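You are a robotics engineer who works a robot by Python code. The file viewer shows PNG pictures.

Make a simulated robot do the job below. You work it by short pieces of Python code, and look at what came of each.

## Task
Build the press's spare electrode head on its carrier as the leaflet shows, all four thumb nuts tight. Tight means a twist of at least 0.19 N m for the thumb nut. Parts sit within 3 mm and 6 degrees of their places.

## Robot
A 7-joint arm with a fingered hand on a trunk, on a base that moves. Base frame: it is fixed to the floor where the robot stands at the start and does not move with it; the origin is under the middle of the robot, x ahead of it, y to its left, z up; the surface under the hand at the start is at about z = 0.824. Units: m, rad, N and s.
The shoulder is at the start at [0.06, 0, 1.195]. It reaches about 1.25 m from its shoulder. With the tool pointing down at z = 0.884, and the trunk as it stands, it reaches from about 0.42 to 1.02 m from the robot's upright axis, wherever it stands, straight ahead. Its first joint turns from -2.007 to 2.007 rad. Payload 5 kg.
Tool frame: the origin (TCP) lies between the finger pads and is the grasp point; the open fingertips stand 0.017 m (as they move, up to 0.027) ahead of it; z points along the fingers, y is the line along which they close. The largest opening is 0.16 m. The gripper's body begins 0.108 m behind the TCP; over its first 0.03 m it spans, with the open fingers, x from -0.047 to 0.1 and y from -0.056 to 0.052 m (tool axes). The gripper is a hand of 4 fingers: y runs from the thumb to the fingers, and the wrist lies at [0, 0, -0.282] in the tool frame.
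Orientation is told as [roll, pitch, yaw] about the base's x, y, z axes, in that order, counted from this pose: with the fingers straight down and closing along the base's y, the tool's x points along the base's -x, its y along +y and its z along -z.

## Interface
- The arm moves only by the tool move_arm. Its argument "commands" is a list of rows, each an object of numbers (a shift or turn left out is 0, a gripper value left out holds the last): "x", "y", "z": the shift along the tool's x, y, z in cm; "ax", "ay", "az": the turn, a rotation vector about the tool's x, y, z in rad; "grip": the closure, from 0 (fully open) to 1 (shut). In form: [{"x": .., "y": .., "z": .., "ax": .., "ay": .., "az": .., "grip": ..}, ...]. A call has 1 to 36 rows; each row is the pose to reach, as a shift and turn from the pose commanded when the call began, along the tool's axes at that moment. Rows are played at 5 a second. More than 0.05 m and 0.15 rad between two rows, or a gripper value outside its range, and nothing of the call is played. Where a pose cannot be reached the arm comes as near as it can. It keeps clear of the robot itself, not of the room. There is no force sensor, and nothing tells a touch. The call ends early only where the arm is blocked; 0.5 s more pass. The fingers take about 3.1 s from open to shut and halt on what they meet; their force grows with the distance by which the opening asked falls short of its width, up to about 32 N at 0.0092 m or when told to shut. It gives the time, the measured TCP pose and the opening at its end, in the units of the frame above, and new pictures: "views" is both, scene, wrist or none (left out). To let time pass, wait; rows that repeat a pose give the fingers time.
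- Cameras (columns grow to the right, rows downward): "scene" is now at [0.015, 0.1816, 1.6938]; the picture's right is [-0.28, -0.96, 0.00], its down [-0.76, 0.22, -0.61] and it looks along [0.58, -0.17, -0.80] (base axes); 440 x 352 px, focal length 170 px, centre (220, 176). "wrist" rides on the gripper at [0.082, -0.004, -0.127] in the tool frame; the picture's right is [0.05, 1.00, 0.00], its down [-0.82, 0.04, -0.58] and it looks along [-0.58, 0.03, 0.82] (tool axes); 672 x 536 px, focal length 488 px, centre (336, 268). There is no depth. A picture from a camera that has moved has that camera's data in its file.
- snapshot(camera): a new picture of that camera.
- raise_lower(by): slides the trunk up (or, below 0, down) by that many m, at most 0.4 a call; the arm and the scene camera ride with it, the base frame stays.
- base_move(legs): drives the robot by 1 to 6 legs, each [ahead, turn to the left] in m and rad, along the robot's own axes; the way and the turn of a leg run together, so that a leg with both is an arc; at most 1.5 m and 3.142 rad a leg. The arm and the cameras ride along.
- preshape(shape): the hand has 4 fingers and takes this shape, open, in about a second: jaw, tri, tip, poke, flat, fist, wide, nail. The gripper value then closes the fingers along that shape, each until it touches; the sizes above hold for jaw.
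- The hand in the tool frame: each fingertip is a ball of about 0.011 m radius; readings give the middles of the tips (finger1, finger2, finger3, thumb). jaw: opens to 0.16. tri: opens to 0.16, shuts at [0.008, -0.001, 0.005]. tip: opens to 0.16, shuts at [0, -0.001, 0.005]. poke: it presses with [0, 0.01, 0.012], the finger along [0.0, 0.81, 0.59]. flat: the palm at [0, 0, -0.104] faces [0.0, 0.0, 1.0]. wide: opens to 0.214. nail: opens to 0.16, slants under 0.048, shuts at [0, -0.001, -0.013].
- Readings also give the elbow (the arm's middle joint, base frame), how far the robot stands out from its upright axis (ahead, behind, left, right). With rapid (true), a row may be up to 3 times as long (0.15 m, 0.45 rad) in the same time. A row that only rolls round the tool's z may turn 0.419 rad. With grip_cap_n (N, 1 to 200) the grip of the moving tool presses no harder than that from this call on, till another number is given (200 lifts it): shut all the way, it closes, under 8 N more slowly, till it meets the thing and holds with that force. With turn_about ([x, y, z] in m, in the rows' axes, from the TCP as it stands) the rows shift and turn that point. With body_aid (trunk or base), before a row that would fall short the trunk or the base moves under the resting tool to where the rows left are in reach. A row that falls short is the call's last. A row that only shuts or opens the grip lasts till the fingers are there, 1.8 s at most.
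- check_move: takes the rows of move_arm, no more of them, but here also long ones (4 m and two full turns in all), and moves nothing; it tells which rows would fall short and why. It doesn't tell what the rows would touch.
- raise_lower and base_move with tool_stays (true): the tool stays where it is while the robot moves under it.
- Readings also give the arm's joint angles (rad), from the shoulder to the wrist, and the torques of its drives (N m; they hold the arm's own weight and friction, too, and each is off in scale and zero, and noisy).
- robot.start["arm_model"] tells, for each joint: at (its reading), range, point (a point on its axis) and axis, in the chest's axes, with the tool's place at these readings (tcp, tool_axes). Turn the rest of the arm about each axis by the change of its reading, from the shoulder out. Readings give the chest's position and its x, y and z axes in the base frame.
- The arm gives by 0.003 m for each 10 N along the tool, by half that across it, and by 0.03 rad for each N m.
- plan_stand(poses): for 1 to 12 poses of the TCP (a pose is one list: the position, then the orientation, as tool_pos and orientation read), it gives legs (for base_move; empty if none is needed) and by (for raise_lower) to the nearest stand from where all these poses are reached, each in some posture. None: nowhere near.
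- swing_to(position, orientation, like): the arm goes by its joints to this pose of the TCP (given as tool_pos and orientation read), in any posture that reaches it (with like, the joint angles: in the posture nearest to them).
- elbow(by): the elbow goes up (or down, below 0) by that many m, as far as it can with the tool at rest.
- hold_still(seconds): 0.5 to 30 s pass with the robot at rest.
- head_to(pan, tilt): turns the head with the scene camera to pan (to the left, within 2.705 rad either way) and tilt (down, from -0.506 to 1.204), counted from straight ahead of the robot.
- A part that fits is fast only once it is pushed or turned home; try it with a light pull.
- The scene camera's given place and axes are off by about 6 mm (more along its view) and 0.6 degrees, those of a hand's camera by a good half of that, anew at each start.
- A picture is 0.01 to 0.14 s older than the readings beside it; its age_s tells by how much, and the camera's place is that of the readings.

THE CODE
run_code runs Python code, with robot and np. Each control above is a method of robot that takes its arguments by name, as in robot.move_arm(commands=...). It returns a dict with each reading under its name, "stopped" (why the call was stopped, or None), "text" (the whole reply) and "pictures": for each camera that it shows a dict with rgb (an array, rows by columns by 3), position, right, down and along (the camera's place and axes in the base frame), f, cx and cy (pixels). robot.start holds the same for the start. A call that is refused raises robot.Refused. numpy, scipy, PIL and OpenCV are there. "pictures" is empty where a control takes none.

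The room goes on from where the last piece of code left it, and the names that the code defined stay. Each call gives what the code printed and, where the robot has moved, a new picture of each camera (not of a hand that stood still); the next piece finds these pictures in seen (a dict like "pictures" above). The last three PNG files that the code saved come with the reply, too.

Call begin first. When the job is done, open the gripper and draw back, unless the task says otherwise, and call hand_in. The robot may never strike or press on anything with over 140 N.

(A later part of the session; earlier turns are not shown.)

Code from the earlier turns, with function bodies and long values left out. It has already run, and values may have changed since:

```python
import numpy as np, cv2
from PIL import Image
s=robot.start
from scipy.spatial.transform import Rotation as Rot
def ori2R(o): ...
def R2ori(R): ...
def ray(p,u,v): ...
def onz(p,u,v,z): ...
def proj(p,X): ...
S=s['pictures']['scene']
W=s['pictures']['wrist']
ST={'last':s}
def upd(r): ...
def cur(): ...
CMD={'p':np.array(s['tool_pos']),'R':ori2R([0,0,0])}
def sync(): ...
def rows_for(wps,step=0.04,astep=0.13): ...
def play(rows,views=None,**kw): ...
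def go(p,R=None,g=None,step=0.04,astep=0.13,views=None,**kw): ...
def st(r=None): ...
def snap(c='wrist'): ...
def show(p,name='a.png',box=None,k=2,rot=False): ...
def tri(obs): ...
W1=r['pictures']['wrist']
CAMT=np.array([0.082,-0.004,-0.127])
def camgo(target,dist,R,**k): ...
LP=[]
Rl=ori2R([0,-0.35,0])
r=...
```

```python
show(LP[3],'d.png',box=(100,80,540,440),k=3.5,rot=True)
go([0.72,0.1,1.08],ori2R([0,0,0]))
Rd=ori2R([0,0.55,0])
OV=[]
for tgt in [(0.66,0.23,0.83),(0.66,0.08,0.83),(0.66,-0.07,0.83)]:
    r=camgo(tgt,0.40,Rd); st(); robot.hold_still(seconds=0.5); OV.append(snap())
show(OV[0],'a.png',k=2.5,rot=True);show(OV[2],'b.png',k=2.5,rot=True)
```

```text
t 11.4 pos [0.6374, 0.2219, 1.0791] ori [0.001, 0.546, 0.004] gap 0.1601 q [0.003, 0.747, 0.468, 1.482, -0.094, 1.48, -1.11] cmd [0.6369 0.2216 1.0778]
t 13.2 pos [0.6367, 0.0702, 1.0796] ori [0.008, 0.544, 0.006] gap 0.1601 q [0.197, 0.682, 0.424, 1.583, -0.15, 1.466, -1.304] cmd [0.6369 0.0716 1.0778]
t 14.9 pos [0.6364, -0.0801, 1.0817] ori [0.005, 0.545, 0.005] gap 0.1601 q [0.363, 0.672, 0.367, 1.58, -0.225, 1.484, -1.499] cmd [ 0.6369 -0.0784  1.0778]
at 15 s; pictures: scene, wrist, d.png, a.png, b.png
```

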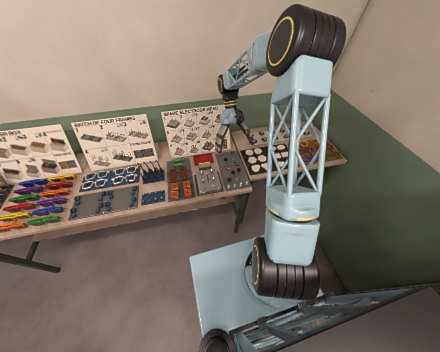

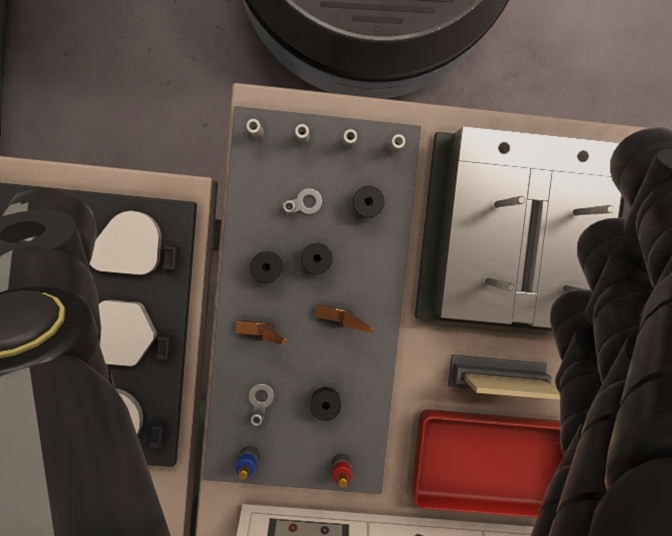

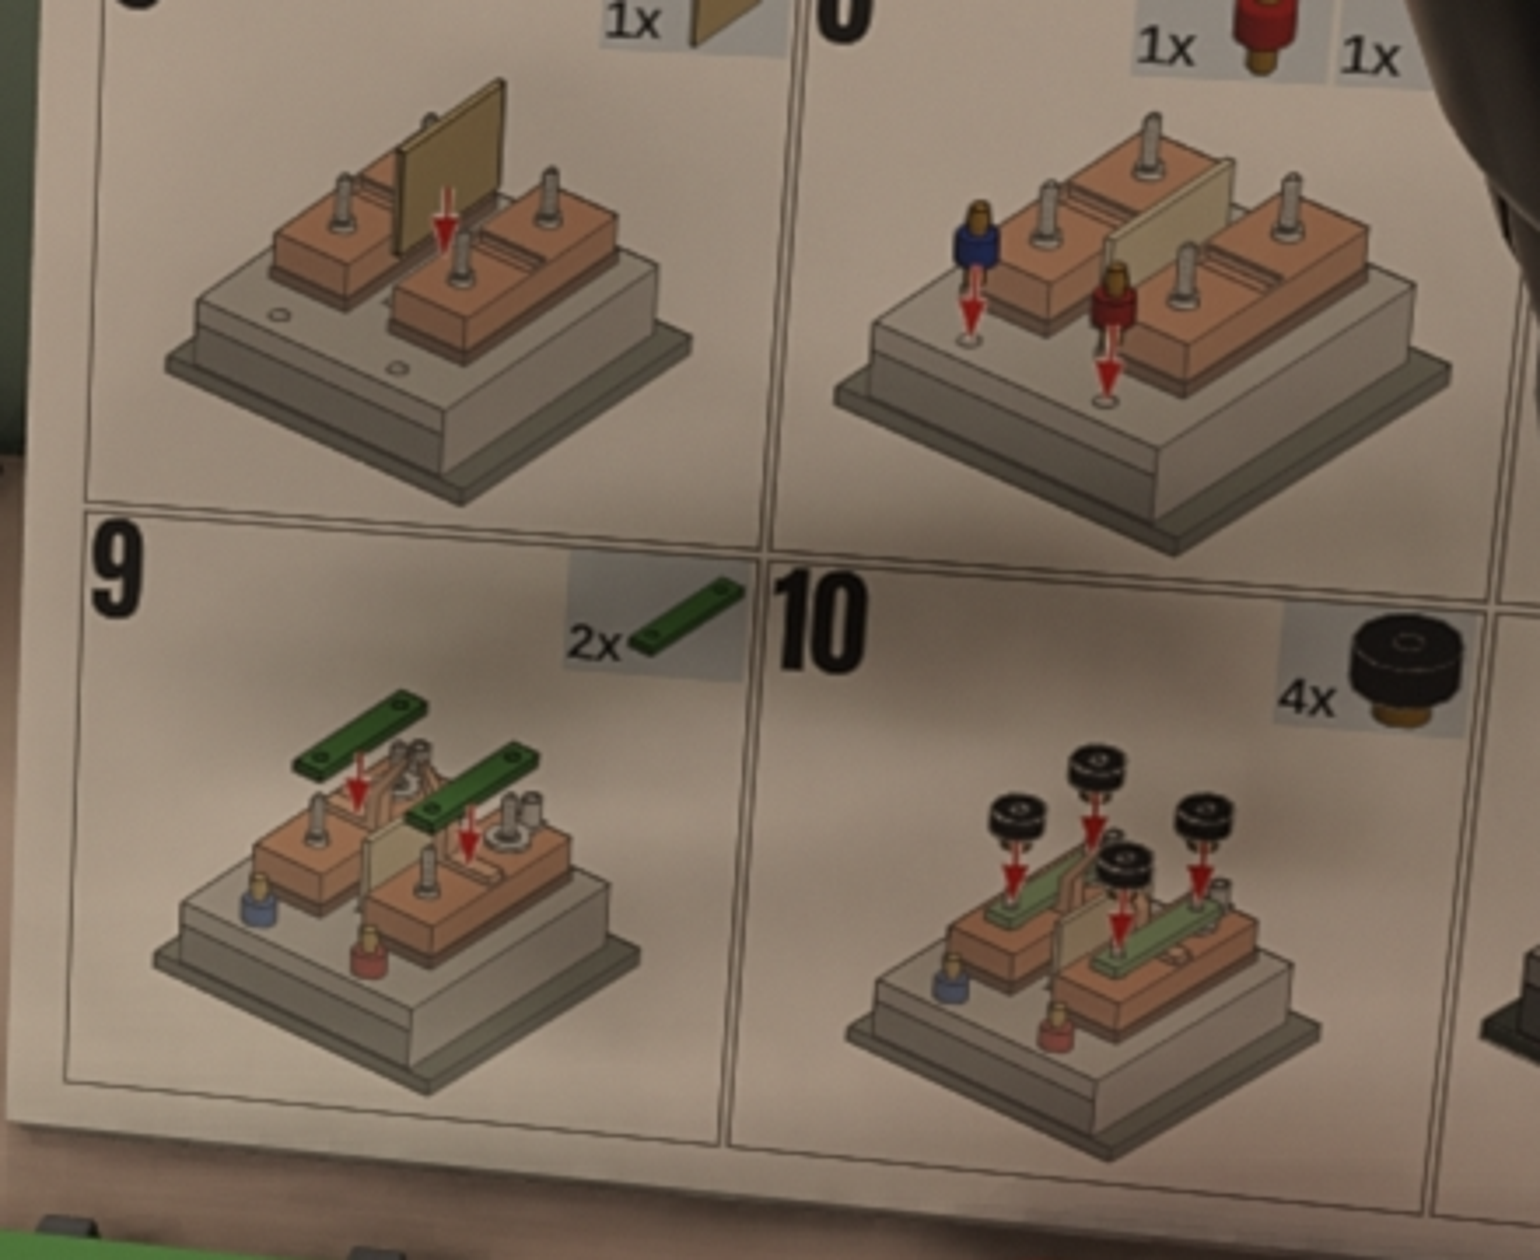

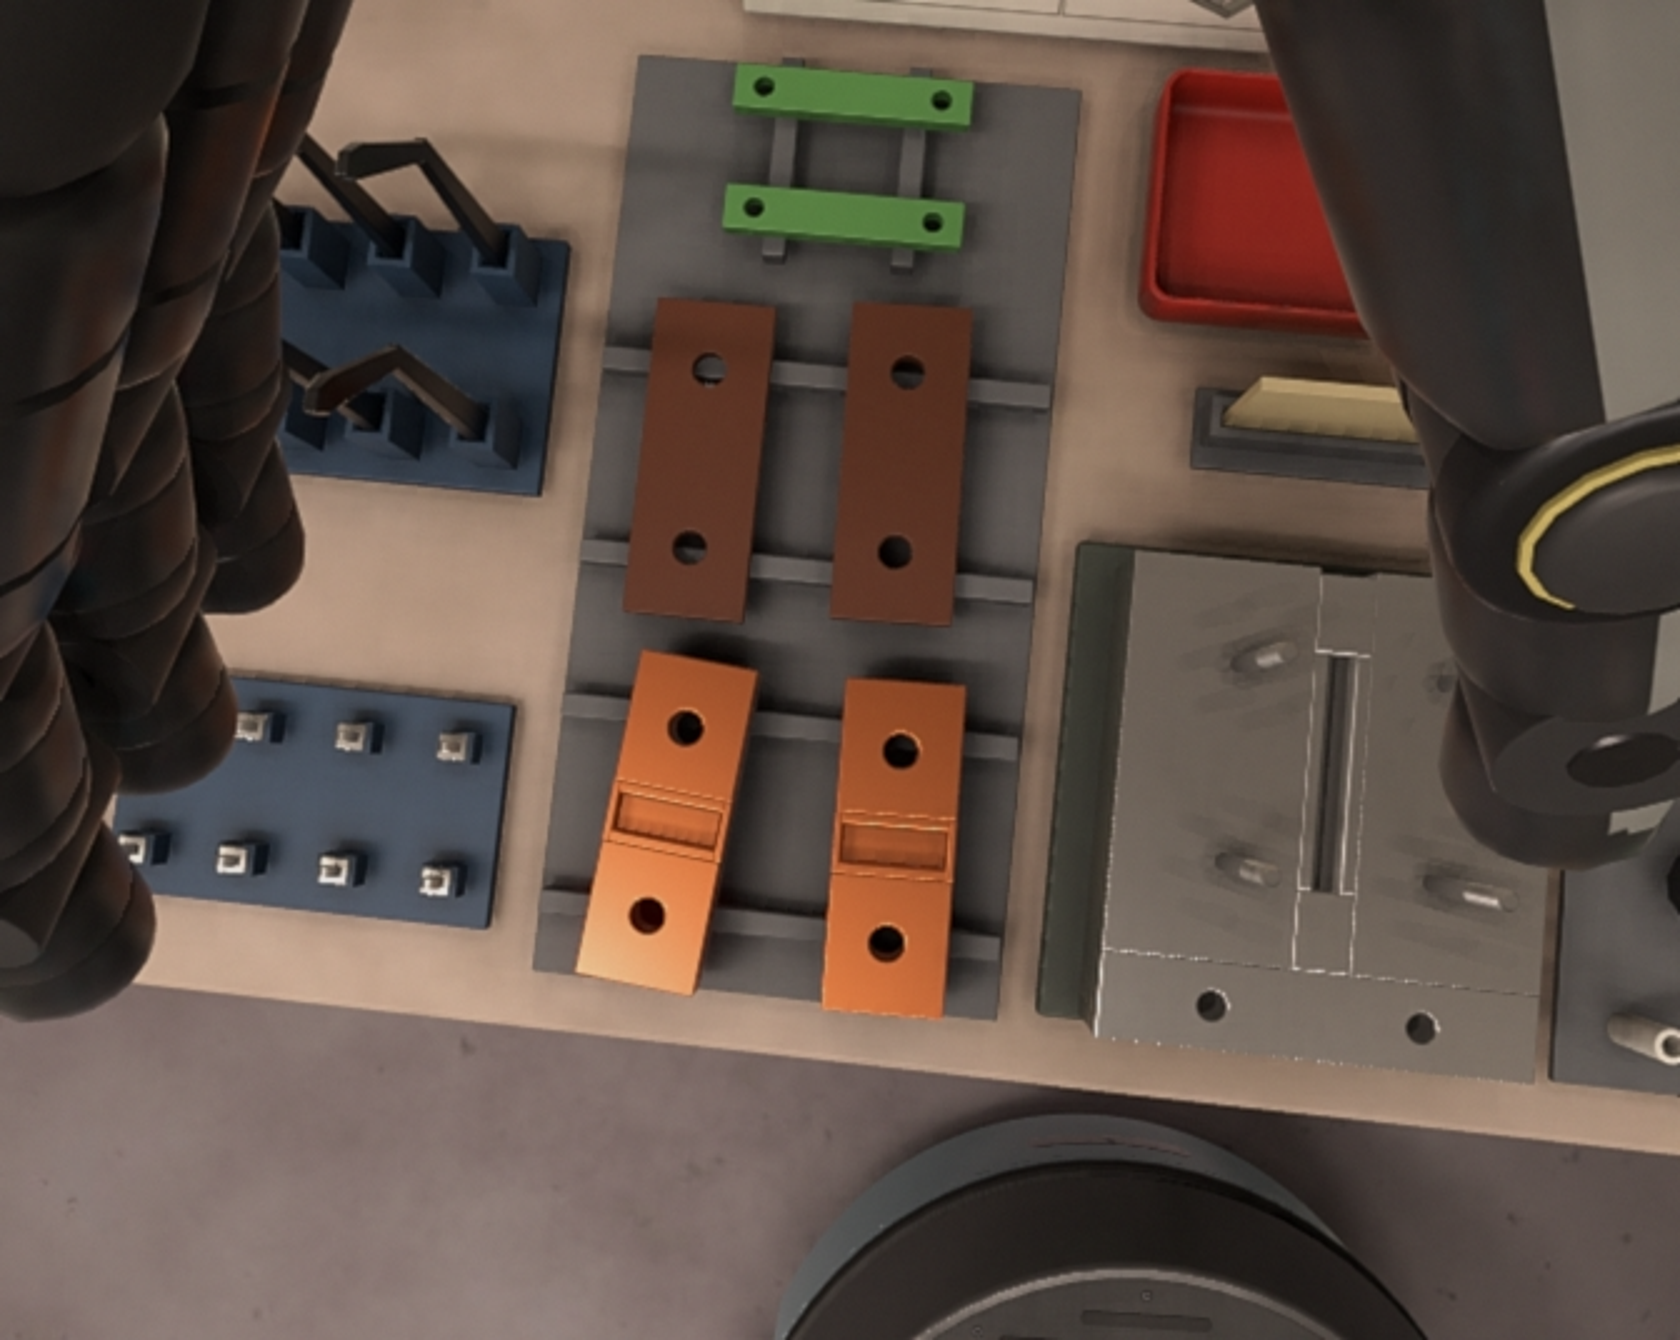

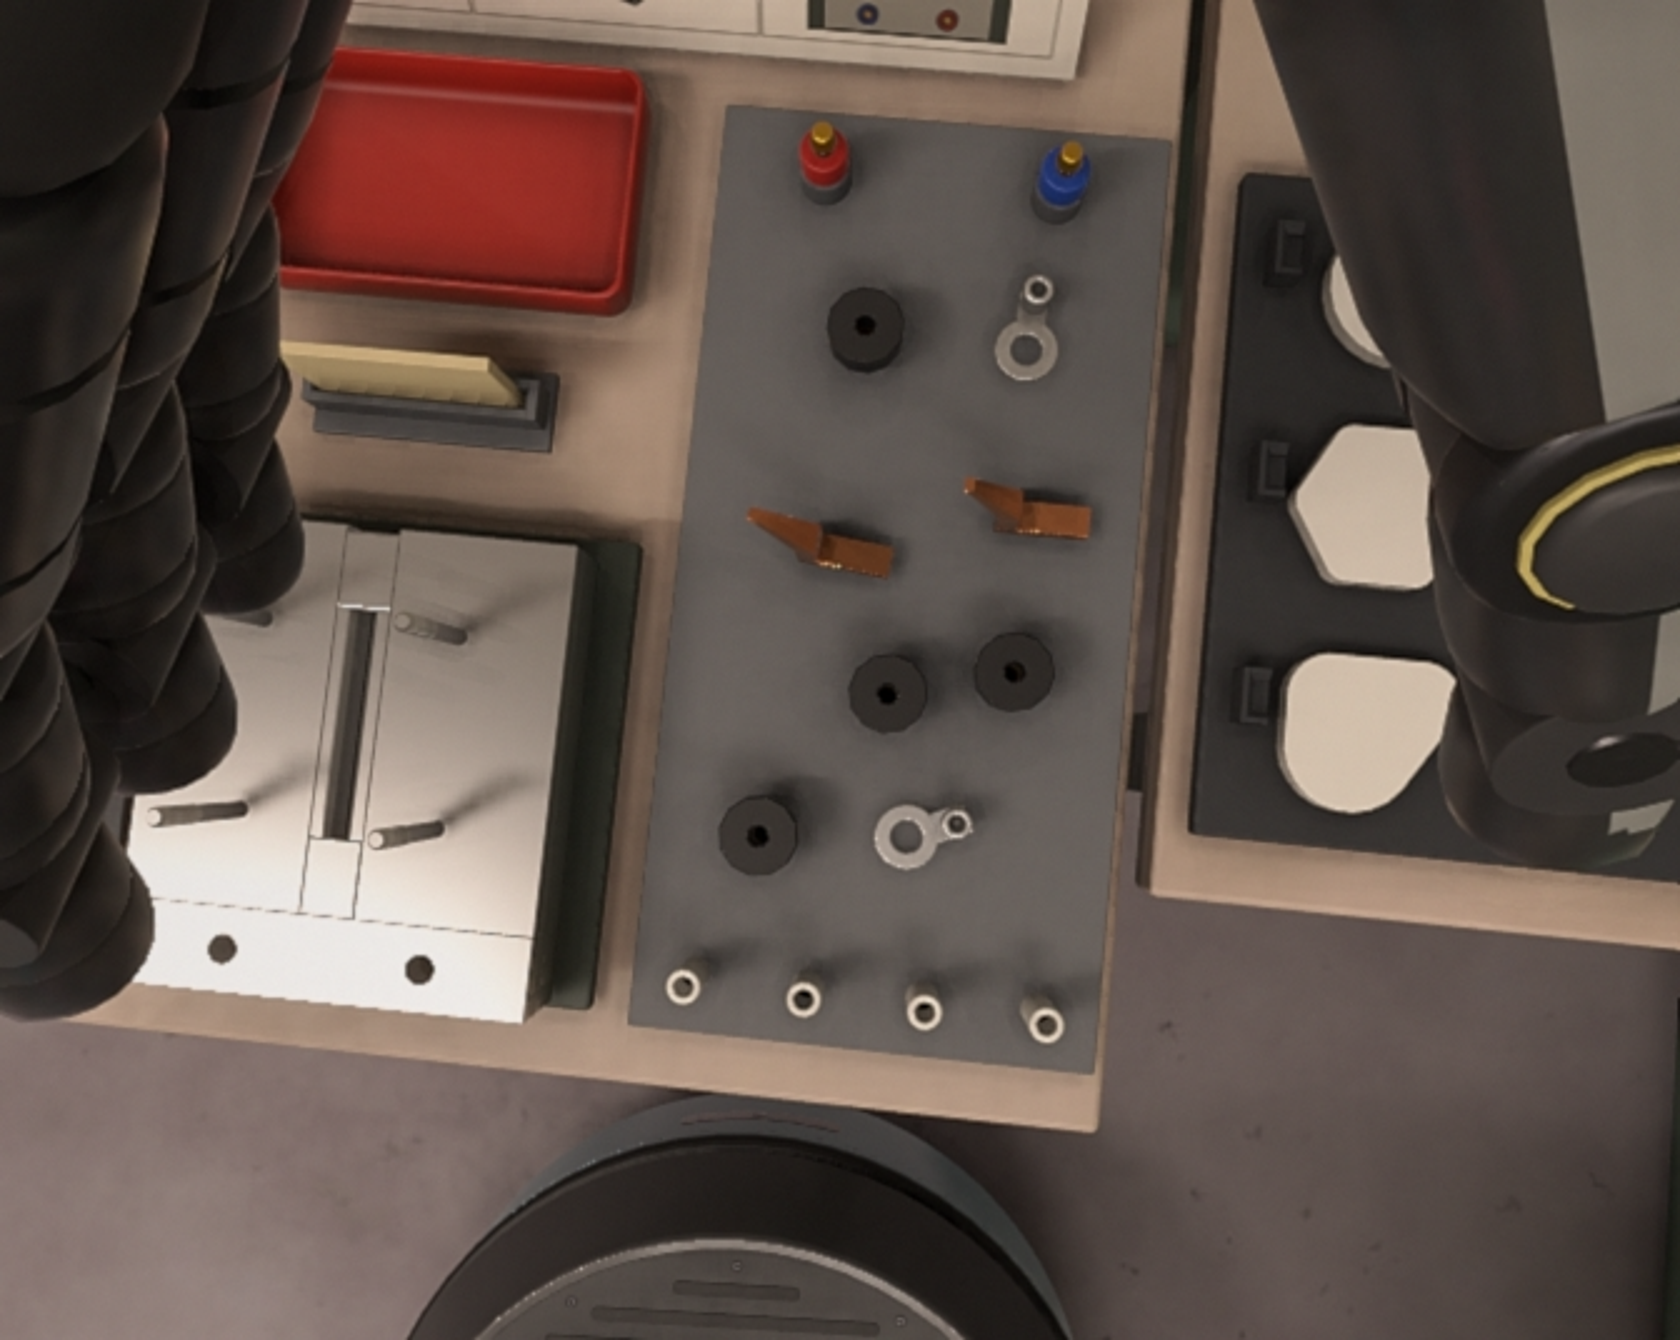

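```python
def camR(p): return np.stack([p['right'],p['down'],p['along']],1)
def look(p,R,wait=0.5):
    go(p,R); r=upd(robot.hold_still(seconds=wait)); r2=robot.snapshot(camera='wrist'); pic=r2['pictures']['wrist']
    pic['tp']=np.array(r['tool_pos']); pic['tR']=ori2R(r['orientation']); pic['cp']=CMD['p'].copy(); pic['cR']=CMD['R'].copy(); pic['q']=np.array(r['joint angles'])
    return pic
r2=robot.snapshot(camera='wrist'); print(r2['text'], r2.keys())
CAL=[]
AL=np.array([-0.578,0.031,0.8155])
def campose(target,dist,R):
    return np.array(target)-R@AL*dist-R@CAMT
for tgt,d,o in [((0.62,0.08,0.85),0.30,[0,0.55,0]),((0.62,0.08,0.85),0.30,[0,0.0,0]),((0.62,0.08,0.85),0.26,[0,0.0,0.7]),((0.62,0.08,0.85),0.30,[0,0.0,1.57]),((0.62,0.08,0.85),0.30,[0,0.0,-0.7]),((0.62,0.08,0.85),0.26,[0,0.0,-1.57])]:
    R=ori2R(o); pic=look(campose(tgt,d,R),R); CAL.append(pic)
    print('meas-cmd',((pic['tp']-pic['cp'])*1000).round(1),Rot.from_matrix(pic['tR']@pic['cR'].T).as_rotvec().round(4),'cam in tool',(pic['tR'].T@(pic['position']-pic['tp'])*1000).round(1),Rot.from_matrix(pic['tR'].T@camR(pic)).as_rotvec().round(4), 'in cmd',(pic['cR'].T@(pic['position']-pic['cp'])*1000).round(1),Rot.from_matrix(pic['cR'].T@camR(pic)).as_rotvec().round(4))
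def mosaic(pics,name,cols=3,k=1):
    ims=[p['rgb'] if isinstance(p,dict) else p for p in pics]
    h,w=ims[0].shape[:2]; rows=(len(ims)+cols-1)//cols
    M=np.zeros((rows*h,cols*w,3),np.uint8)
    for i,im in enumerate(ims): M[i//cols*h:(i//cols+1)*h,i%cols*w:(i%cols+1)*w]=im
    Image.fromarray(M).resize((int(cols*w*k),int(rows*h*k)),Image.BICUBIC).save(name)
mosaic(CAL,'a.png')
```

```text
taken dict_keys(['stopped', 'text', 'taken', 'pictures'])
meas-cmd [-0.6 -1.5  2.1] [-0.0017 -0.001   0.    ] cam in tool [  82.5   -2.5 -128.4] [-0.4936 -0.467   1.4659] in cmd [  84.3   -3.7 -129.8] [-0.4931 -0.4691  1.4661]
meas-cmd [-0.9 -1.5  1.3] [ 0.002  0.005 -0.004] cam in tool [  82.8   -2.3 -127.6] [-0.4909 -0.4682  1.4649] in cmd [  83.1   -3.7 -129.3] [-0.4881 -0.464   1.4703]
meas-cmd [-0.9 -0.5  1.2] [0.0001 0.0014 0.004 ] cam in tool [  81.3   -3.2 -128. ] [-0.4915 -0.4684  1.467 ] in cmd [  82.2   -3.5 -129.3] [-0.4922 -0.4656  1.4636]
meas-cmd [ 0.5 -0.9  0.6] [ 0.002 -0.     0.001] cam in tool [  80.6   -4.  -127.9] [-0.4894 -0.4662  1.4669] in cmd [  81.8   -4.5 -128.3] [-0.4911 -0.4675  1.4656]
meas-cmd [ 0.2 -0.7  2.2] [ 0.0001 -0.0014 -0.001 ] cam in tool [  81.7   -3.1 -127.5] [-0.4913 -0.4659  1.4675] in cmd [  81.2   -3.6 -129.6] [-0.4927 -0.4663  1.4686]
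meas-cmd [ 0.5 -0.9  1. ] [-0.003 -0.002  0.005] cam in tool [  84.6   -4.1 -128.4] [-0.4926 -0.4674  1.4689] in cmd [  84.1   -4.2 -129.1] [-0.4973 -0.4668  1.4641]
at 30 s; pictures: scene, wrist
```

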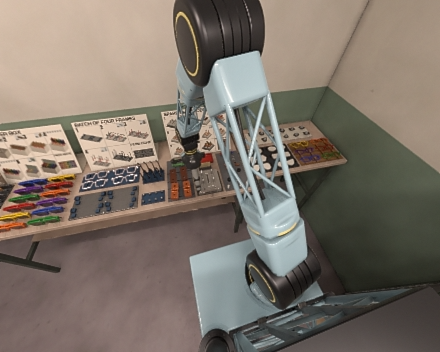

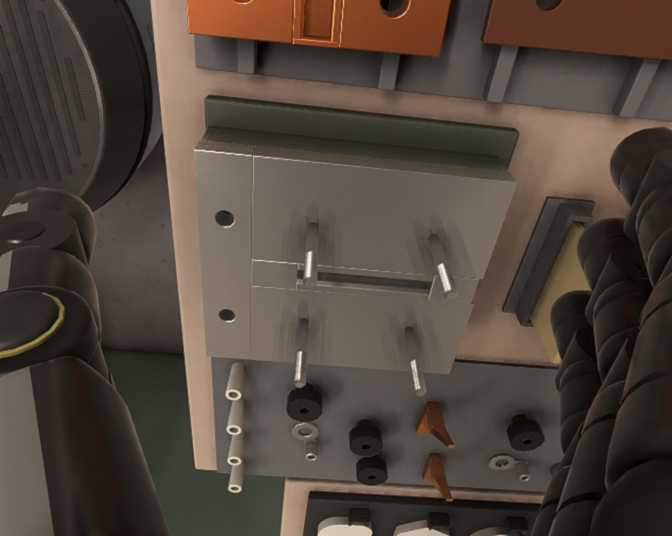

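```python
mosaic(CAL[:4],'a.png',cols=2,k=1.3); mosaic(CAL[4:]+[OV[1],W1],'b.png',cols=2,k=1.3)
import os; print(os.getcwd(), os.listdir('.'))
```

```text
/workdir/runs/start0 ['now.json', '.link', '.new', 'a.png', '.mark', 'c.png', '.shown', 'd.png', 'printed.txt', 'pics', 'b.png']
at 30 s; pictures: a.png, b.png
```

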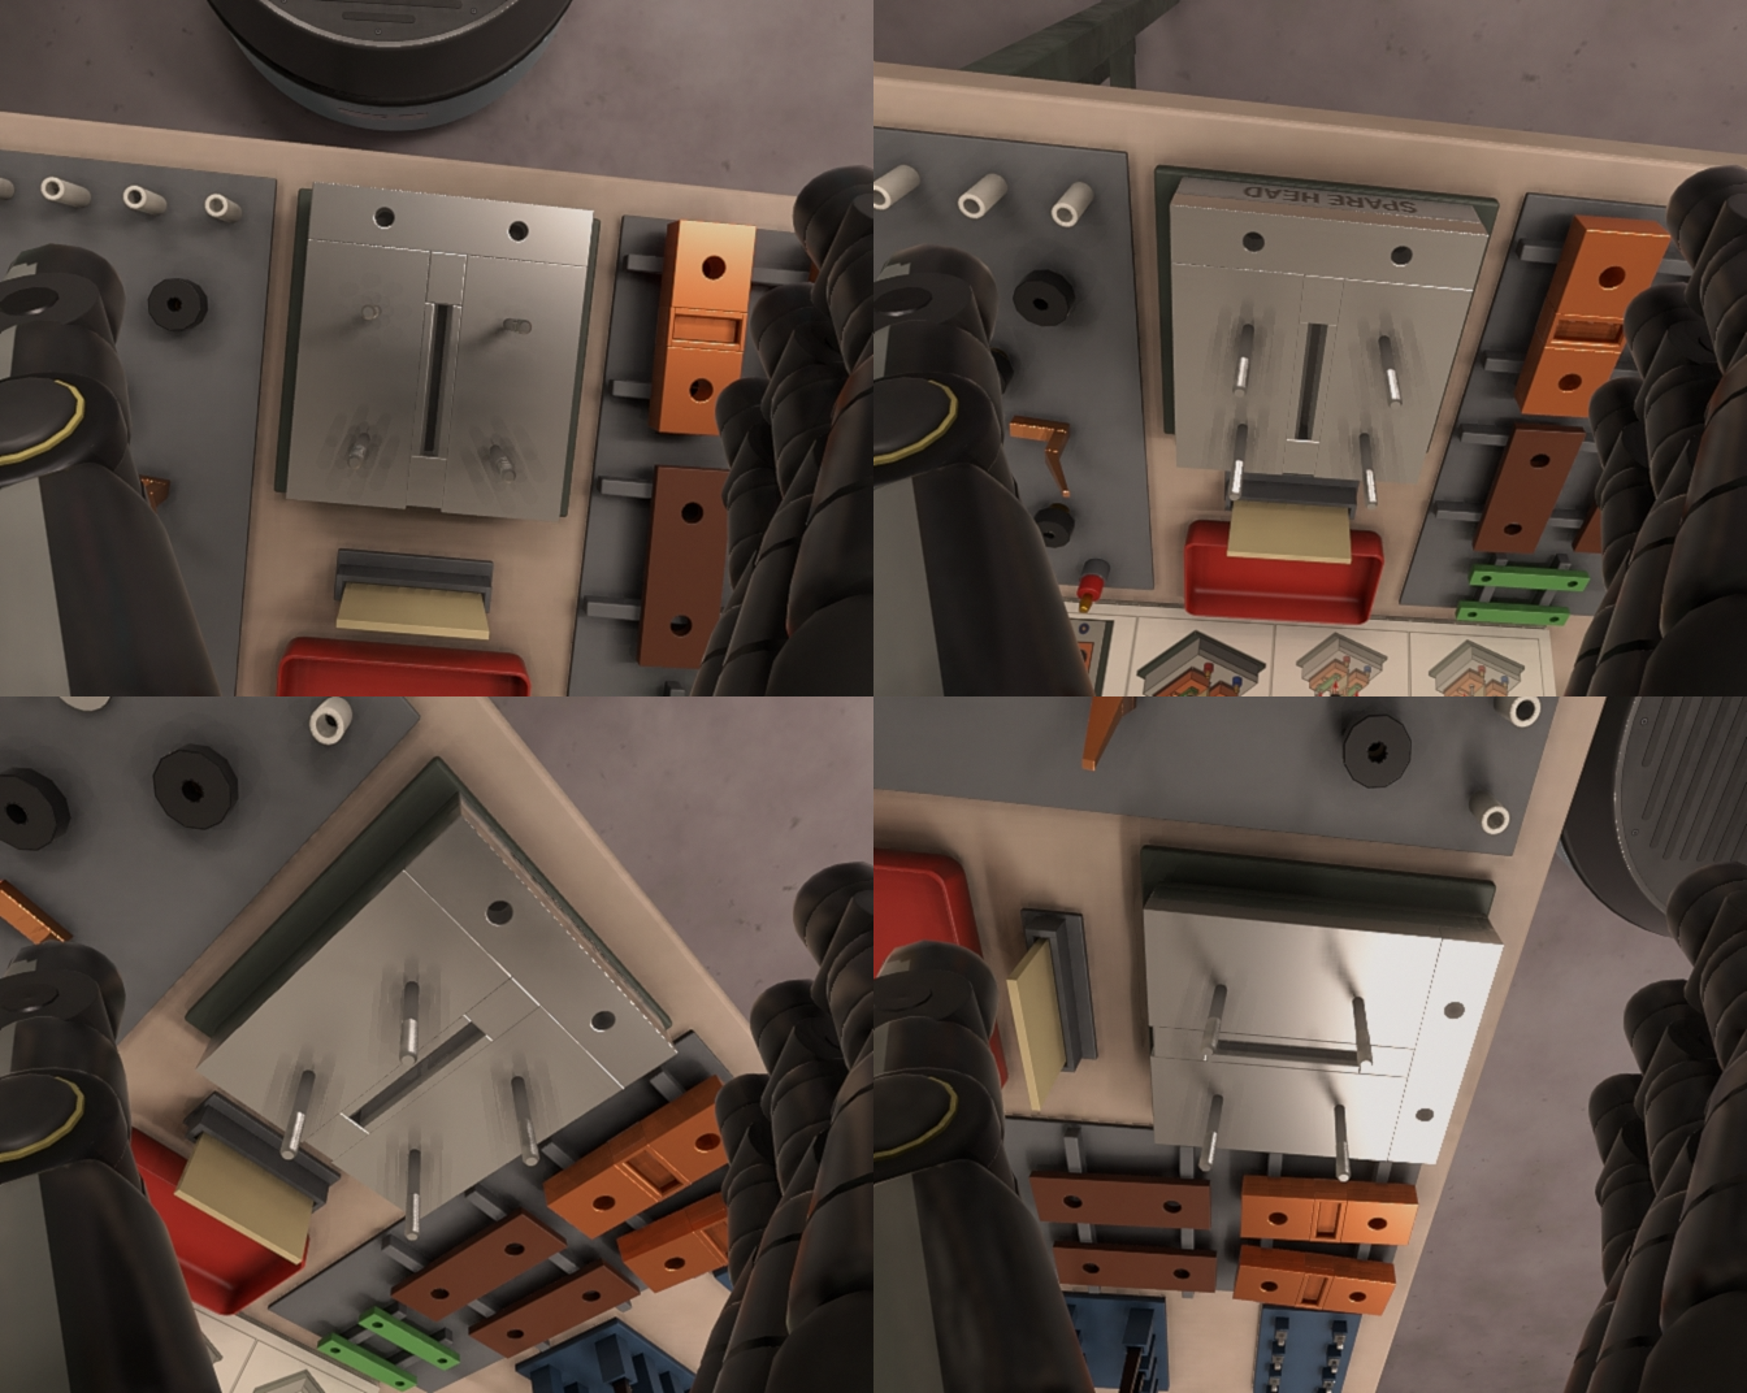

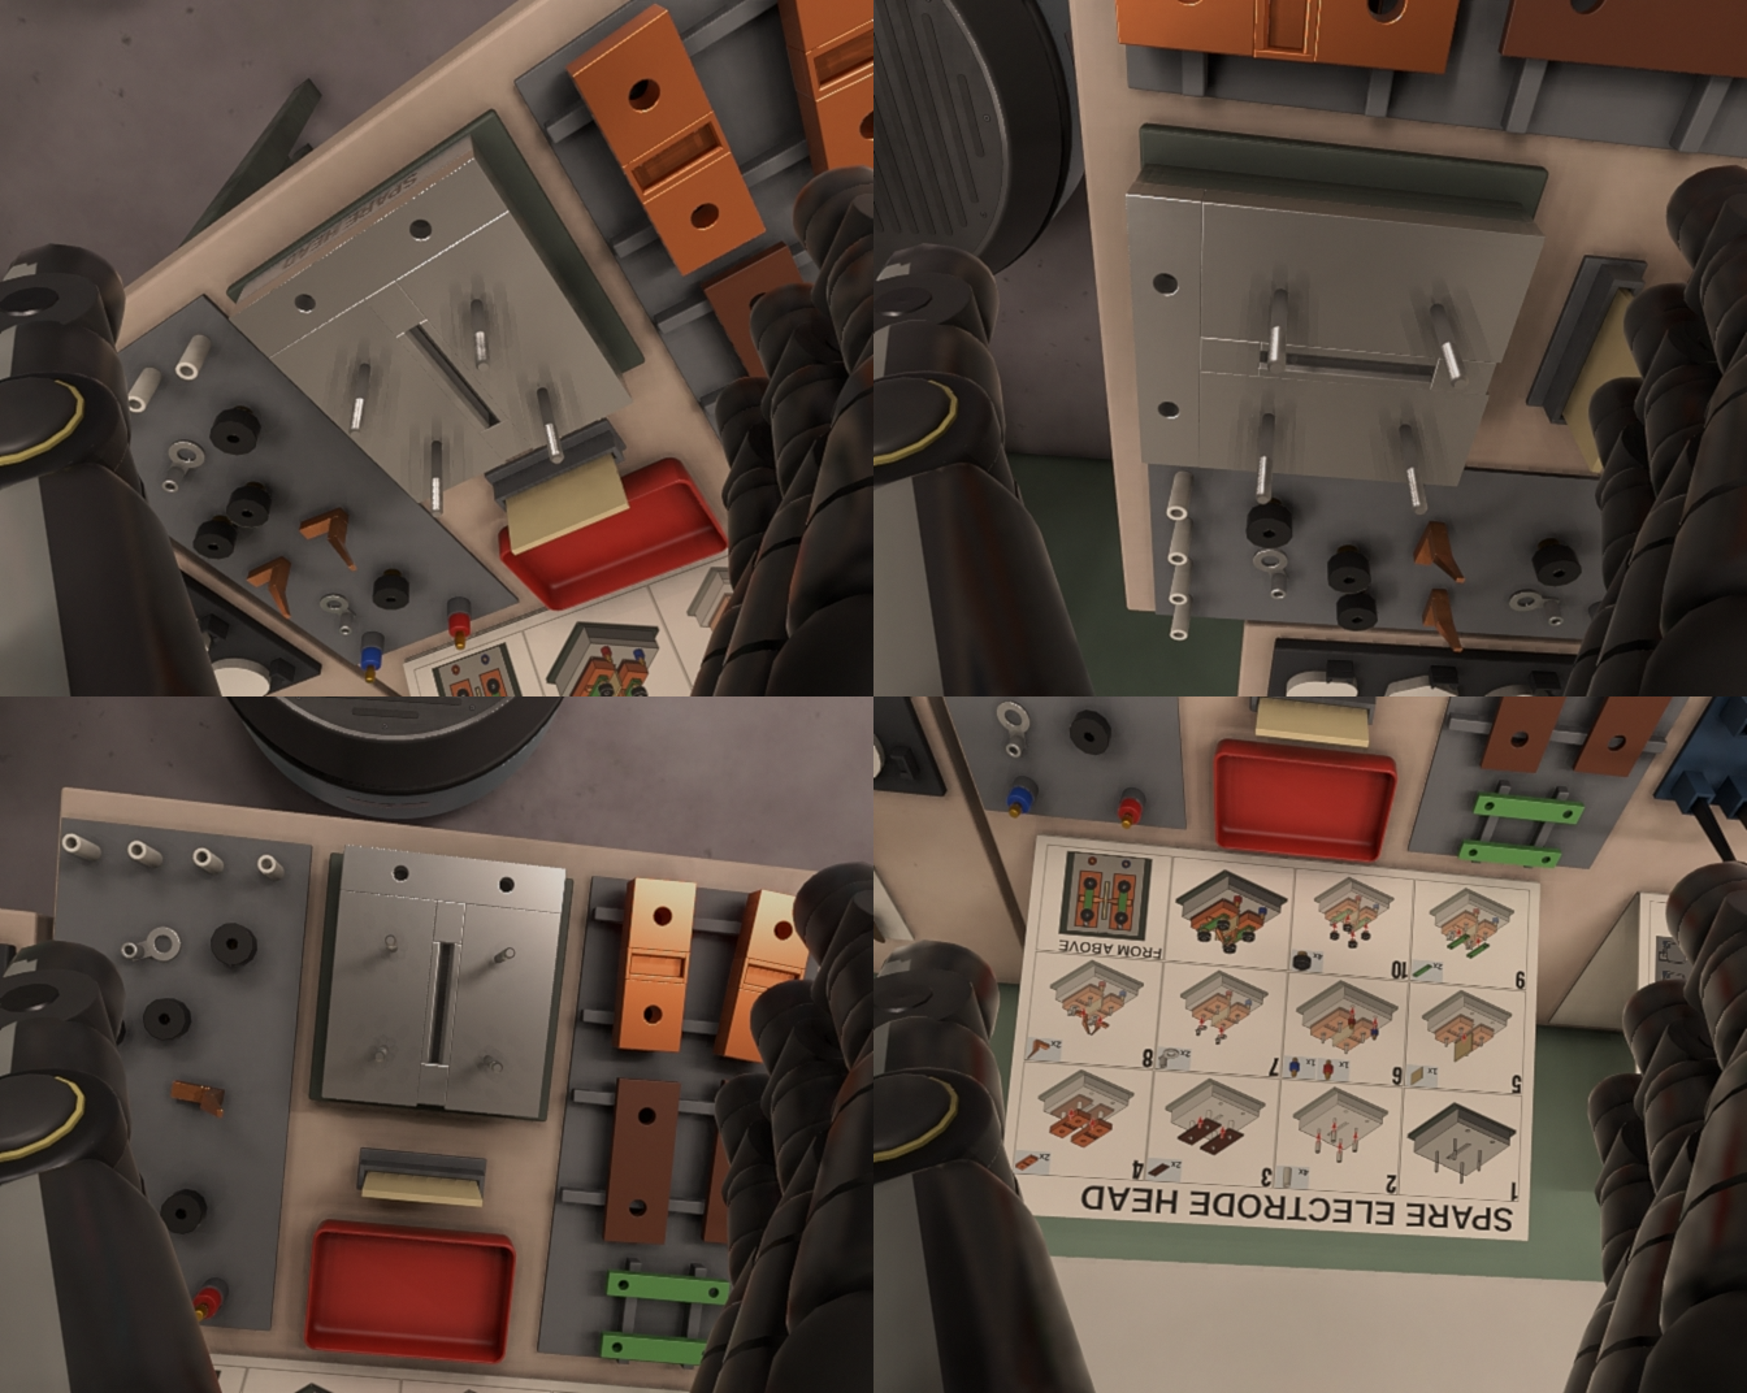

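```python
def m2(i,u,v): return (u-873.6*(i%2))/1.3,(v-696.8*(i//2))/1.3
def A_(i,u,v): return (CAL[i],)+m2(i,u,v)
def B_(i,u,v): return ((CAL[4:]+[OV[1],W1])[i],)+m2(i,u,v)
def O_(i,u,v): return (OV[i],672-u/2.5,536-v/2.5)
T=dict(
 hR=[A_(0,384,217),A_(1,1253,242),A_(2,499,912),A_(3,1454,1010),B_(0,304,303),B_(1,1168,409)],
 hL=[A_(0,518,230),A_(1,1401,256),A_(2,603,1020),A_(3,1425,1114),B_(0,420,230),B_(1,1165,284)],
 sFR_tip=[A_(1,1240,389),A_(2,408,1056),B_(0,356,428),B_(1,1263,498)],
 sFL_tip=[A_(1,1395,400),A_(2,531,1160),B_(0,482,363),B_(1,1276,368)],
 sBR_tip=[A_(1,1236,496),A_(2,288,1154),B_(0,436,510),B_(1,1419,509)],
 sBL_tip=[A_(1,1372,502),A_(2,412,1235),B_(0,556,457),B_(1,1457,378)],
 cFR=[A_(0,313,183),A_(2,461,836),A_(3,1502,944),B_(2,344,845)],
 cFL=[A_(0,593,211),A_(1,1487,235),A_(2,677,1052),A_(3,1436,1163),B_(1,1127,195)],
 cBR=[A_(0,286,497),A_(2,196,1068),A_(3,1144,909),B_(1,1457,486)],
 cBL=[A_(0,560,519),A_(1,1418,484),B_(0,632,398),B_(1,1543,236)],
 b1F=[A_(0,713,267),A_(1,1611,277),B_(0,644,94),O_(0,886,943)],
 b1B=[A_(0,701,389),A_(1,1570,382),B_(0,705,215),O_(0,901,750)],
 b2F=[A_(3,1357,1296),O_(0,647,915)], b2B=[A_(3,1269,1286),O_(0,686,727)],
 p1F=[A_(0,692,512),A_(1,1540,460),O_(0,894,551),A_(3,1172,1207)], p1B=[A_(0,681,625),A_(1,1513,529),O_(0,907,372),A_(3,1073,1201)],
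 p2F=[O_(0,689,547),A_(3,1181,1273)],p2B=[O_(0,709,369),A_(3,1091,1268)],
 g1R=[O_(0,932,222),A_(1,1486,578),B_(3,1490,805)],g1L=[O_(0,753,207),A_(1,1572,583),B_(3,1569,814)],
 g2R=[O_(0,941,100),A_(1,1472,613),B_(3,1473,853)],g2L=[O_(0,764,86),A_(1,1554,618),B_(3,1547,860)],
 sl1=[O_(2,683,986),A_(0,218,206),A_(1,1065,213),B_(0,186,368),B_(1,1177,512)],
 sl2=[O_(2,803,999),A_(0,136,197),A_(1,972,204),B_(0,138,403),B_(1,1178,557)],
 sl3=[O_(2,924,1011),A_(0,53,188),B_(1,1178,597)],
 sl4=[O_(2,1046,1024),B_(2,72,843),B_(1,1178,634)],
 n1=[O_(2,758,835),A_(0,174,304),A_(1,1040,304),B_(0,234,438),B_(1,1268,532)],
 n2=[O_(2,887,693),B_(0,247,513),B_(1,1348,579)],
 n3=[O_(2,1014,671),B_(0,213,545),B_(1,1355,617)],
 n4=[O_(2,865,325),B_(0,390,595),B_(1,1557,572)],
 lug1=[O_(2,906,836),B_(0,186,454),B_(1,1270,560)],lug1b=[O_(2,957,823),B_(0,170,486),B_(1,1278,594)],
 lug2=[O_(2,1026,349),B_(0,335,604),B_(1,1526,601)],lug2b=[O_(2,1038,289),B_(0,345,630),B_(1,1555,621)],
 red=[O_(2,822,133),B_(0,460,646),B_(3,1127,822)],blue=[O_(2,1072,153),B_(0,370,679),B_(3,1015,812)],
 e1tip=[O_(2,752,514),B_(0,351,567),B_(1,1460,579),A_(1,1066,494)],e2tip=[O_(2,970,485),B_(0,286,614),B_(1,1458,649)],
 matR_FL=[O_(2,629,1025),A_(0,277,179),A_(1,1126,152),B_(0,205,294),A_(3,1513,855)],
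 matR_BL=[O_(2,726,105),A_(1,1154,589),B_(0,518,598),B_(2,271,1330)],
 matL_FR=[O_(0,997,1019),A_(0,622,215),A_(1,1527,193),B_(0,516,80)],
 matL_BR=[O_(0,1080,90),B_(2,538,1351),B_(3,1409,850),A_(2,269,1307)],
)
P={}
for k,o in T.items():
    P[k],e=tri(o); print(k,(P[k]*1000).round(1),np.abs(e).max())
```

```text
hR [560.5  52.6 860.2] 2.8
hL [563.7 113.7 860.3] 3.2
sFR_tip [603.   51.  903.9] 3.3
sFL_tip [606.  112.  904.7] 4.6
sBR_tip [662.   48.3 905.2] 2.2
sBL_tip [665.1 109.4 904.6] 2.9
cFR [547.9  20.9 864.1] 9.5
cFL [552.8 147.8 859.4] 5.1
cBR [691.7  12.3 859.6] 2.8
cBL [697.7 140.8 860.6] 2.1
b1F [575.9 211.6 847.5] 3.8
b1B [635.5 209.9 847.7] 3.0
b2F [579.8 287.9 845.8] 1.2
b2B [639.1 278.9 846.5] 1.4
p1F [699.8 215.4 836.6] 1.4
p1B [759.7 213.8 836.6] 1.8
p2F [698.6 282.9 836.2] 1.1
p2B [758.  279.5 837.1] 1.3
g1R [814.  208.1 835.1] 2.2
g1L [817.5 268.5 834.7] 2.7
g2R [857.5 207.  834. ] 2.8
g2L [860.1 267.3 834.5] 2.7
sl1 [557.5 -26.7 847.9] 2.2
sl2 [555.8 -64.4 847.9] 3.0
sl3 [ 553.4 -102.5  848. ] 0.7
sl4 [ 551.6 -140.2  848.8] 0.5
n1 [605.  -47.5 843.4] 1.6
n2 [651.9 -86.8 844.1] 0.7
n3 [ 660.4 -127.2  843. ] 1.0
n4 [771.4 -74.8 842.4] 0.9
lug1 [605.9 -95.4 826.6] 0.5
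lug1b [ 611.7 -111.1  838.9] 0.6
lug2 [ 771.7 -129.   826.7] 0.6
lug2b [ 787.5 -131.1  838.8] 0.6
red [829.8 -58.2 857.5] 1.6
blue [ 826.5 -137.9  856.9] 1.9
e1tip [702.6 -43.8 871.3] 1.1
e2tip [ 714.3 -108.9  871.2] 0.4
matR_FL [538.7  -5.2 822.1] 3.0
matR_BL [857.1 -22.4 820.7] 1.6
matL_FR [549.1 174.3 821.2] 2.7
matL_BR [867.2 158.5 822.5] 2.4
at 30 s; pictures: none, as the robot has not moved
```

```python
from scipy.optimize import least_squares
from scipy.ndimage import map_coordinates, gaussian_filter
def setpose(p,pos,Rc):
    p['position']=np.array(pos); p['right'],p['down'],p['along']=Rc[:,0].copy(),Rc[:,1].copy(),Rc[:,2].copy()
def keepraw(p):
    if 'pos0' not in p: p['pos0']=p['position'].copy(); U,_,Vt=np.linalg.svd(camR(p)); p['R0']=U@Vt
def fimg(p):
    if 'fi' not in p: p['fi']=gaussian_filter(p['rgb'].astype(np.float32),(0.5,0.5,0))
    return p['fi']
def samp(p,uv):
    f=fimg(p); sh=uv.shape[:-1]; u=uv[...,0].ravel()-PXO; v=uv[...,1].ravel()-PXO
    return np.stack([map_coordinates(f[...,c],[v,u],order=1,mode='nearest') for c in range(3)],-1).reshape(sh+(3,))
PXO=0.5  # pixel centres at +0.5
def backz(p,uv,z):
    uv=np.asarray(uv,float); d=p['along']+p['right']*((uv[...,0:1]-p['cx'])/p['f'])+p['down']*((uv[...,1:2]-p['cy'])/p['f'])
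    return p['position']+d*((z-p['position'][2])/d[...,2:3])
def circ(p,C,r,pol=0,search=0.002,arc=None,free_r=True):
    # horizontal circle near C; returns centre on plane z=C[2], radius, quality. pol=+1: brighter outside
    th=np.linspace(0,2*np.pi,48,endpoint=False) if arc is None else np.linspace(arc[0],arc[1],36)
    e=np.stack([np.cos(th),np.sin(th),0*th],1); C=np.array(C,float)
    mpp=((C-p['position'])@p['along'])/p['f']; h=0.6*mpp
    def grad(X,ee):
        a=samp(p,proj(p,X+ee*h));b=samp(p,proj(p,X-ee*h)); d=a-b
        return np.linalg.norm(d,axis=-1)/1.73 if pol==0 else np.maximum(pol*d.mean(-1),0)
    g=np.arange(-search,search+1e-9,max(0.5*mpp,search/8)); G=np.stack(np.meshgrid(g,g,[0],indexing='ij'),-1).reshape(-1,3)
    sc=np.sqrt(grad(C+G[:,None]+r*e[None],e[None])).mean(1); c=C+G[np.argmax(sc)]; rr=r
    for it in range(3):
        t=np.linspace(-1.6,1.6,33)*mpp
        gg=grad(c+e[:,None]*(rr+t)[None,:,None],e[:,None]); w=np.maximum(gg-0.6*gg.max(1,keepdims=True),0)**2+1e-9
        tt=(w*t).sum(1)/w.sum(1); wt=np.minimum(gg.max(1)/20,1); X=c+e*(rr+tt)[:,None]
        f=lambda x: np.r_[wt*(np.hypot(X[:,0]-x[0],X[:,1]-x[1])-x[2])/mpp,(x[2]-r)/mpp*(0.3 if free_r else 10)]
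        o=least_squares(f,[c[0],c[1],rr],loss='soft_l1',f_scale=0.2,x_scale=1e-3); c=np.array([o.x[0],o.x[1],C[2]]); rr=o.x[2]
    return c,rr,(float(np.median(gg.max(1))),float(np.sqrt(np.mean(o.fun[:-1]**2))))
VIEWS=CAL+OV+[W1]
for p in VIEWS: keepraw(p)
def BA(views,obs,P0,sig=1.0,fitf=False,prior=None):
    names=list(P0); ni={n:i for i,n in enumerate(names)}; vi={id(p):i for i,p in enumerate(views)}
    oi=np.array([vi[id(o[1])] for o in obs]); pi=np.array([ni[o[0]] for o in obs]); uv=np.array([o[2:4] for o in obs],float)
    sg=np.array([o[4] if len(o)>4 else sig for o in obs])
    nv=len(views); pos0=np.array([p['pos0'] for p in views]); Rr0=np.array([p['R0'] for p in views])
    def un(x):
        he=x[:7]; dv=x[7:7+6*nv].reshape(nv,6); X=x[7+6*nv:].reshape(-1,3)
        Rc=Rr0@Rot.from_rotvec(he[3:6]).as_matrix()@Rot.from_rotvec(dv[:,3:]).as_matrix(); pos=pos0+Rr0@he[:3]+dv[:,:3]
        return he,dv,X,Rc,pos
    def f(x):
        he,dv,X,Rc,pos=un(x); d=np.einsum('nij,ni->nj',Rc[oi],X[pi]-pos[oi]); ff=488.2*(1+he[6])
        e=(np.stack([336+ff*d[:,0]/d[:,2],268+ff*d[:,1]/d[:,2]],1)-uv)/sg[:,None]
        return np.r_[e.ravel(),he[:3]/0.004,he[3:6]/0.007,he[6]/(0.01 if fitf else 1e-6),(dv[:,:3]/0.0007).ravel(),(dv[:,3:]/0.002).ravel()]
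    x0=np.r_[np.zeros(7+6*nv),np.array([P0[n] for n in names]).ravel()]
    o=least_squares(f,x0,loss='soft_l1',f_scale=2.0,x_scale=1e-3,max_nfev=60)
    he,dv,X,Rc,pos=un(o.x)
    for i,p in enumerate(views): setpose(p,pos[i],Rc[i])
    res=o.fun[:2*len(obs)].reshape(-1,2)*sg[:,None]
    return he,dv,{n:X[ni[n]] for n in names},res
obs=[(k,)+tuple(o) for k in T for o in T[k]]
he,dv,P,res=BA(VIEWS,obs,P,sig=0.8)
print(he.round(4)); print((dv*1000).round(1)); print(np.median(np.abs(res)), [(obs[i][0],res[i].round(1)) for i in range(len(obs)) if np.abs(res[i]).max()>2])
for k in P: print(k,(P[k]*1000).round(1))
```

```text
[-0.0028  0.0005 -0.0036  0.0016  0.0046  0.     -0.    ]
[[ 0.  -0.  -0.2  0.3  0.1  0.4]
 [ 0.9 -0.3  0.3 -0.7  0.7  0.6]
 [-0.2 -0.5 -0.3  0.3 -1.5 -0.9]
 [-0.1  0.2  0.1 -0.5 -0.7  1.1]
 [-0.6  0.6  0.7 -0.4  0.9  0.3]
 [ 0.2 -0.   0.  -0.5  0.8 -0.8]
 [-0.2  0.2 -0.1  0.6  0.9 -0.3]
 [-0.1  0.2 -0.   0.6  0.3  0.4]
 [ 0.1 -0.1 -0.3 -0.3 -0.7  0.5]
 [-0.1 -0.2 -0.1  0.6 -0.4 -1.5]]
0.25194116676632916 [('cFR', array([-0.9, -2.2])), ('cFR', array([0.1, 9.6]))]
hR [560.1  51.2 860.6]
hL [563.3 113.1 860.6]
sFR_tip [602.8  49.  904.6]
sFL_tip [606.  110.9 905.5]
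sBR_tip [662.7  46.3 905.9]
sBL_tip [665.8 108.3 905. ]
cFR [548.3  19.9 869.5]
cFL [552.5 147.4 860.1]
cBR [692.8  10.6 860.3]
cBL [698.7 140.6 860.7]
b1F [575.1 211.5 848.8]
b1B [635.2 209.9 849.1]
b2F [579.9 287.5 848.1]
b2B [639.5 278.5 848.6]
p1F [700.3 214.8 838.6]
p1B [760.5 213.2 838.5]
p2F [699.1 282.5 837.9]
p2B [758.9 279.2 838.5]
g1R [811.7 207.1 838.4]
g1L [815.1 267.4 838.2]
g2R [854.8 206.  837.4]
g2L [857.3 266.2 838.2]
sl1 [556.6 -28.4 848.7]
sl2 [554.9 -66.4 848.7]
sl3 [ 552.7 -104.6  848.7]
sl4 [ 550.8 -142.1  849.4]
n1 [604.6 -49.3 844.2]
n2 [651.7 -88.6 844.4]
n3 [ 660.4 -129.2  843.3]
n4 [772.4 -76.4 843.1]
lug1 [605.3 -97.2 826.8]
lug1b [ 611.1 -113.   839.2]
lug2 [ 772.6 -130.8  827.1]
lug2b [ 788.6 -132.9  839.4]
red [830.1 -59.8 858. ]
blue [ 826.6 -139.9  857.4]
e1tip [703.  -45.4 872.4]
e2tip [ 714.7 -110.8  872. ]
matR_FL [538.2  -6.6 823. ]
matR_BL [858.1 -23.3 821.8]
matL_FR [548.1 174.1 821.7]
matL_BR [867.7 157.7 822.2]
at 30 s; pictures: none, as the robot has not moved
```

```python
HE=he.copy()
def fixcam(p):
    keepraw(p); setpose(p,p['pos0']+p['R0']@HE[:3],p['R0']@Rot.from_rotvec(HE[3:6]).as_matrix()); return p
def grip(g,n=1,**kw):
    return play([(CMD['p'].copy(),CMD['R'].copy(),g)]*n,**kw)
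go([0.62,0.0,1.02],ori2R([0,0,0]))
ims=[]
for sh in ['tip','tri','nail']:
    r=upd(robot.preshape(shape=sh)); print(sh,r['finger_gap'],r['fingertips'])
    for g in [0.5,0.7,0.8,0.9,1.0]:
        r=grip(g,2); print(' ',g,r['t'],r['finger_gap'],r['fingertips'])
        if g in(0.7,0.9): ims.append(snap())
    grip(0)
mosaic(ims,'a.png',cols=2,k=1)
```

```text
tip 0.1601 [[0.0304, 0.1212, -0.0121], [-0.0005, 0.0899, 0.0058], [-0.0299, 0.1211, -0.0113], [-0.0002, -0.0935, 0.0041]]
  0.5 36.8 0.08 [[0.0299, 0.1246, -0.0154], [-0.0003, 0.0495, 0.0072], [-0.0303, 0.1251, -0.0145], [0.0001, -0.0524, 0.0038]]
  0.7 38.8 0.0469 [[0.0303, 0.1233, -0.0129], [-0.0003, 0.0348, 0.0055], [-0.0299, 0.1234, -0.0127], [0.0001, -0.0368, 0.0039]]
  0.8 40.2 0.0314 [[0.0302, 0.1224, -0.0125], [-0.0002, 0.0265, 0.0058], [-0.0299, 0.1234, -0.0127], [-0.0002, -0.0276, 0.0036]]
  0.9 41.7 0.0144 [[0.03, 0.1206, -0.0109], [-0.0002, 0.0185, 0.0054], [-0.0303, 0.1238, -0.0156], [0.0, -0.0206, 0.0043]]
  1.0 43.2 0.0 [[0.0299, 0.1141, -0.0062], [0.0, 0.0063, 0.0063], [-0.0299, 0.118, -0.0098], [0.0001, -0.0102, 0.0031]]
tri 0.1588 [[0.0298, 0.0906, 0.0056], [0.0, 0.0895, 0.0073], [-0.0295, 0.1228, -0.0127], [-0.0003, -0.0941, 0.004]]
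  0.5 47.9 0.0805 [[0.0301, 0.0498, 0.0064], [-0.0002, 0.05, 0.0062], [-0.0306, 0.1246, -0.0146], [0.0, -0.0528, 0.0039]]
  0.7 49.6 0.0476 [[0.0309, 0.0362, 0.0055], [0.0004, 0.0347, 0.0072], [-0.0293, 0.1233, -0.0126], [0.0002, -0.0378, 0.0035]]
  0.8 51.1 0.0327 [[0.03, 0.0257, 0.006], [-0.0001, 0.0261, 0.0056], [-0.0293, 0.12, -0.0112], [0.0001, -0.0281, 0.0025]]
  0.9 52.6 0.0173 [[0.0296, 0.0183, 0.0054], [-0.0005, 0.018, 0.0068], [-0.0299, 0.124, -0.014], [0.0002, -0.0202, 0.0039]]
  1.0 54.3 0.0 [[0.0293, -0.0118, -0.0036], [0.0001, 0.0109, 0.0064], [-0.0297, 0.1129, -0.0047], [0.0001, -0.0057, 0.0013]]
nail 0.1592 [[0.0302, 0.1226, -0.0127], [0.0005, 0.0896, 0.0061], [-0.03, 0.1251, -0.0157], [0.0005, -0.0933, 0.0038]]
  0.5 58.5 0.0806 [[0.0301, 0.1241, -0.0148], [0.0, 0.0497, 0.0062], [-0.0305, 0.1237, -0.0135], [-0.0002, -0.0534, 0.0036]]
  0.7 60.3 0.0483 [[0.0301, 0.1241, -0.0148], [-0.0002, 0.0333, -0.0117], [-0.0299, 0.1248, -0.0156], [0.0004, -0.0363, -0.0137]]
  0.8 62.0 0.0316 [[0.0296, 0.125, -0.0154], [0.0006, 0.0269, -0.011], [-0.03, 0.1221, -0.012], [0.0005, -0.0293, -0.0142]]
  0.9 63.5 0.0156 [[0.0301, 0.1227, -0.0131], [0.0, 0.0183, -0.0126], [-0.0304, 0.1248, -0.0156], [-0.0002, -0.0203, -0.0139]]
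  1.0 65.0 0.0 [[0.0292, 0.1168, -0.0086], [0.0, 0.005, -0.0134], [-0.0291, 0.1176, -0.0093], [0.0001, -0.0103, -0.0144]]
at 66 s; pictures: scene, wrist, a.png
```

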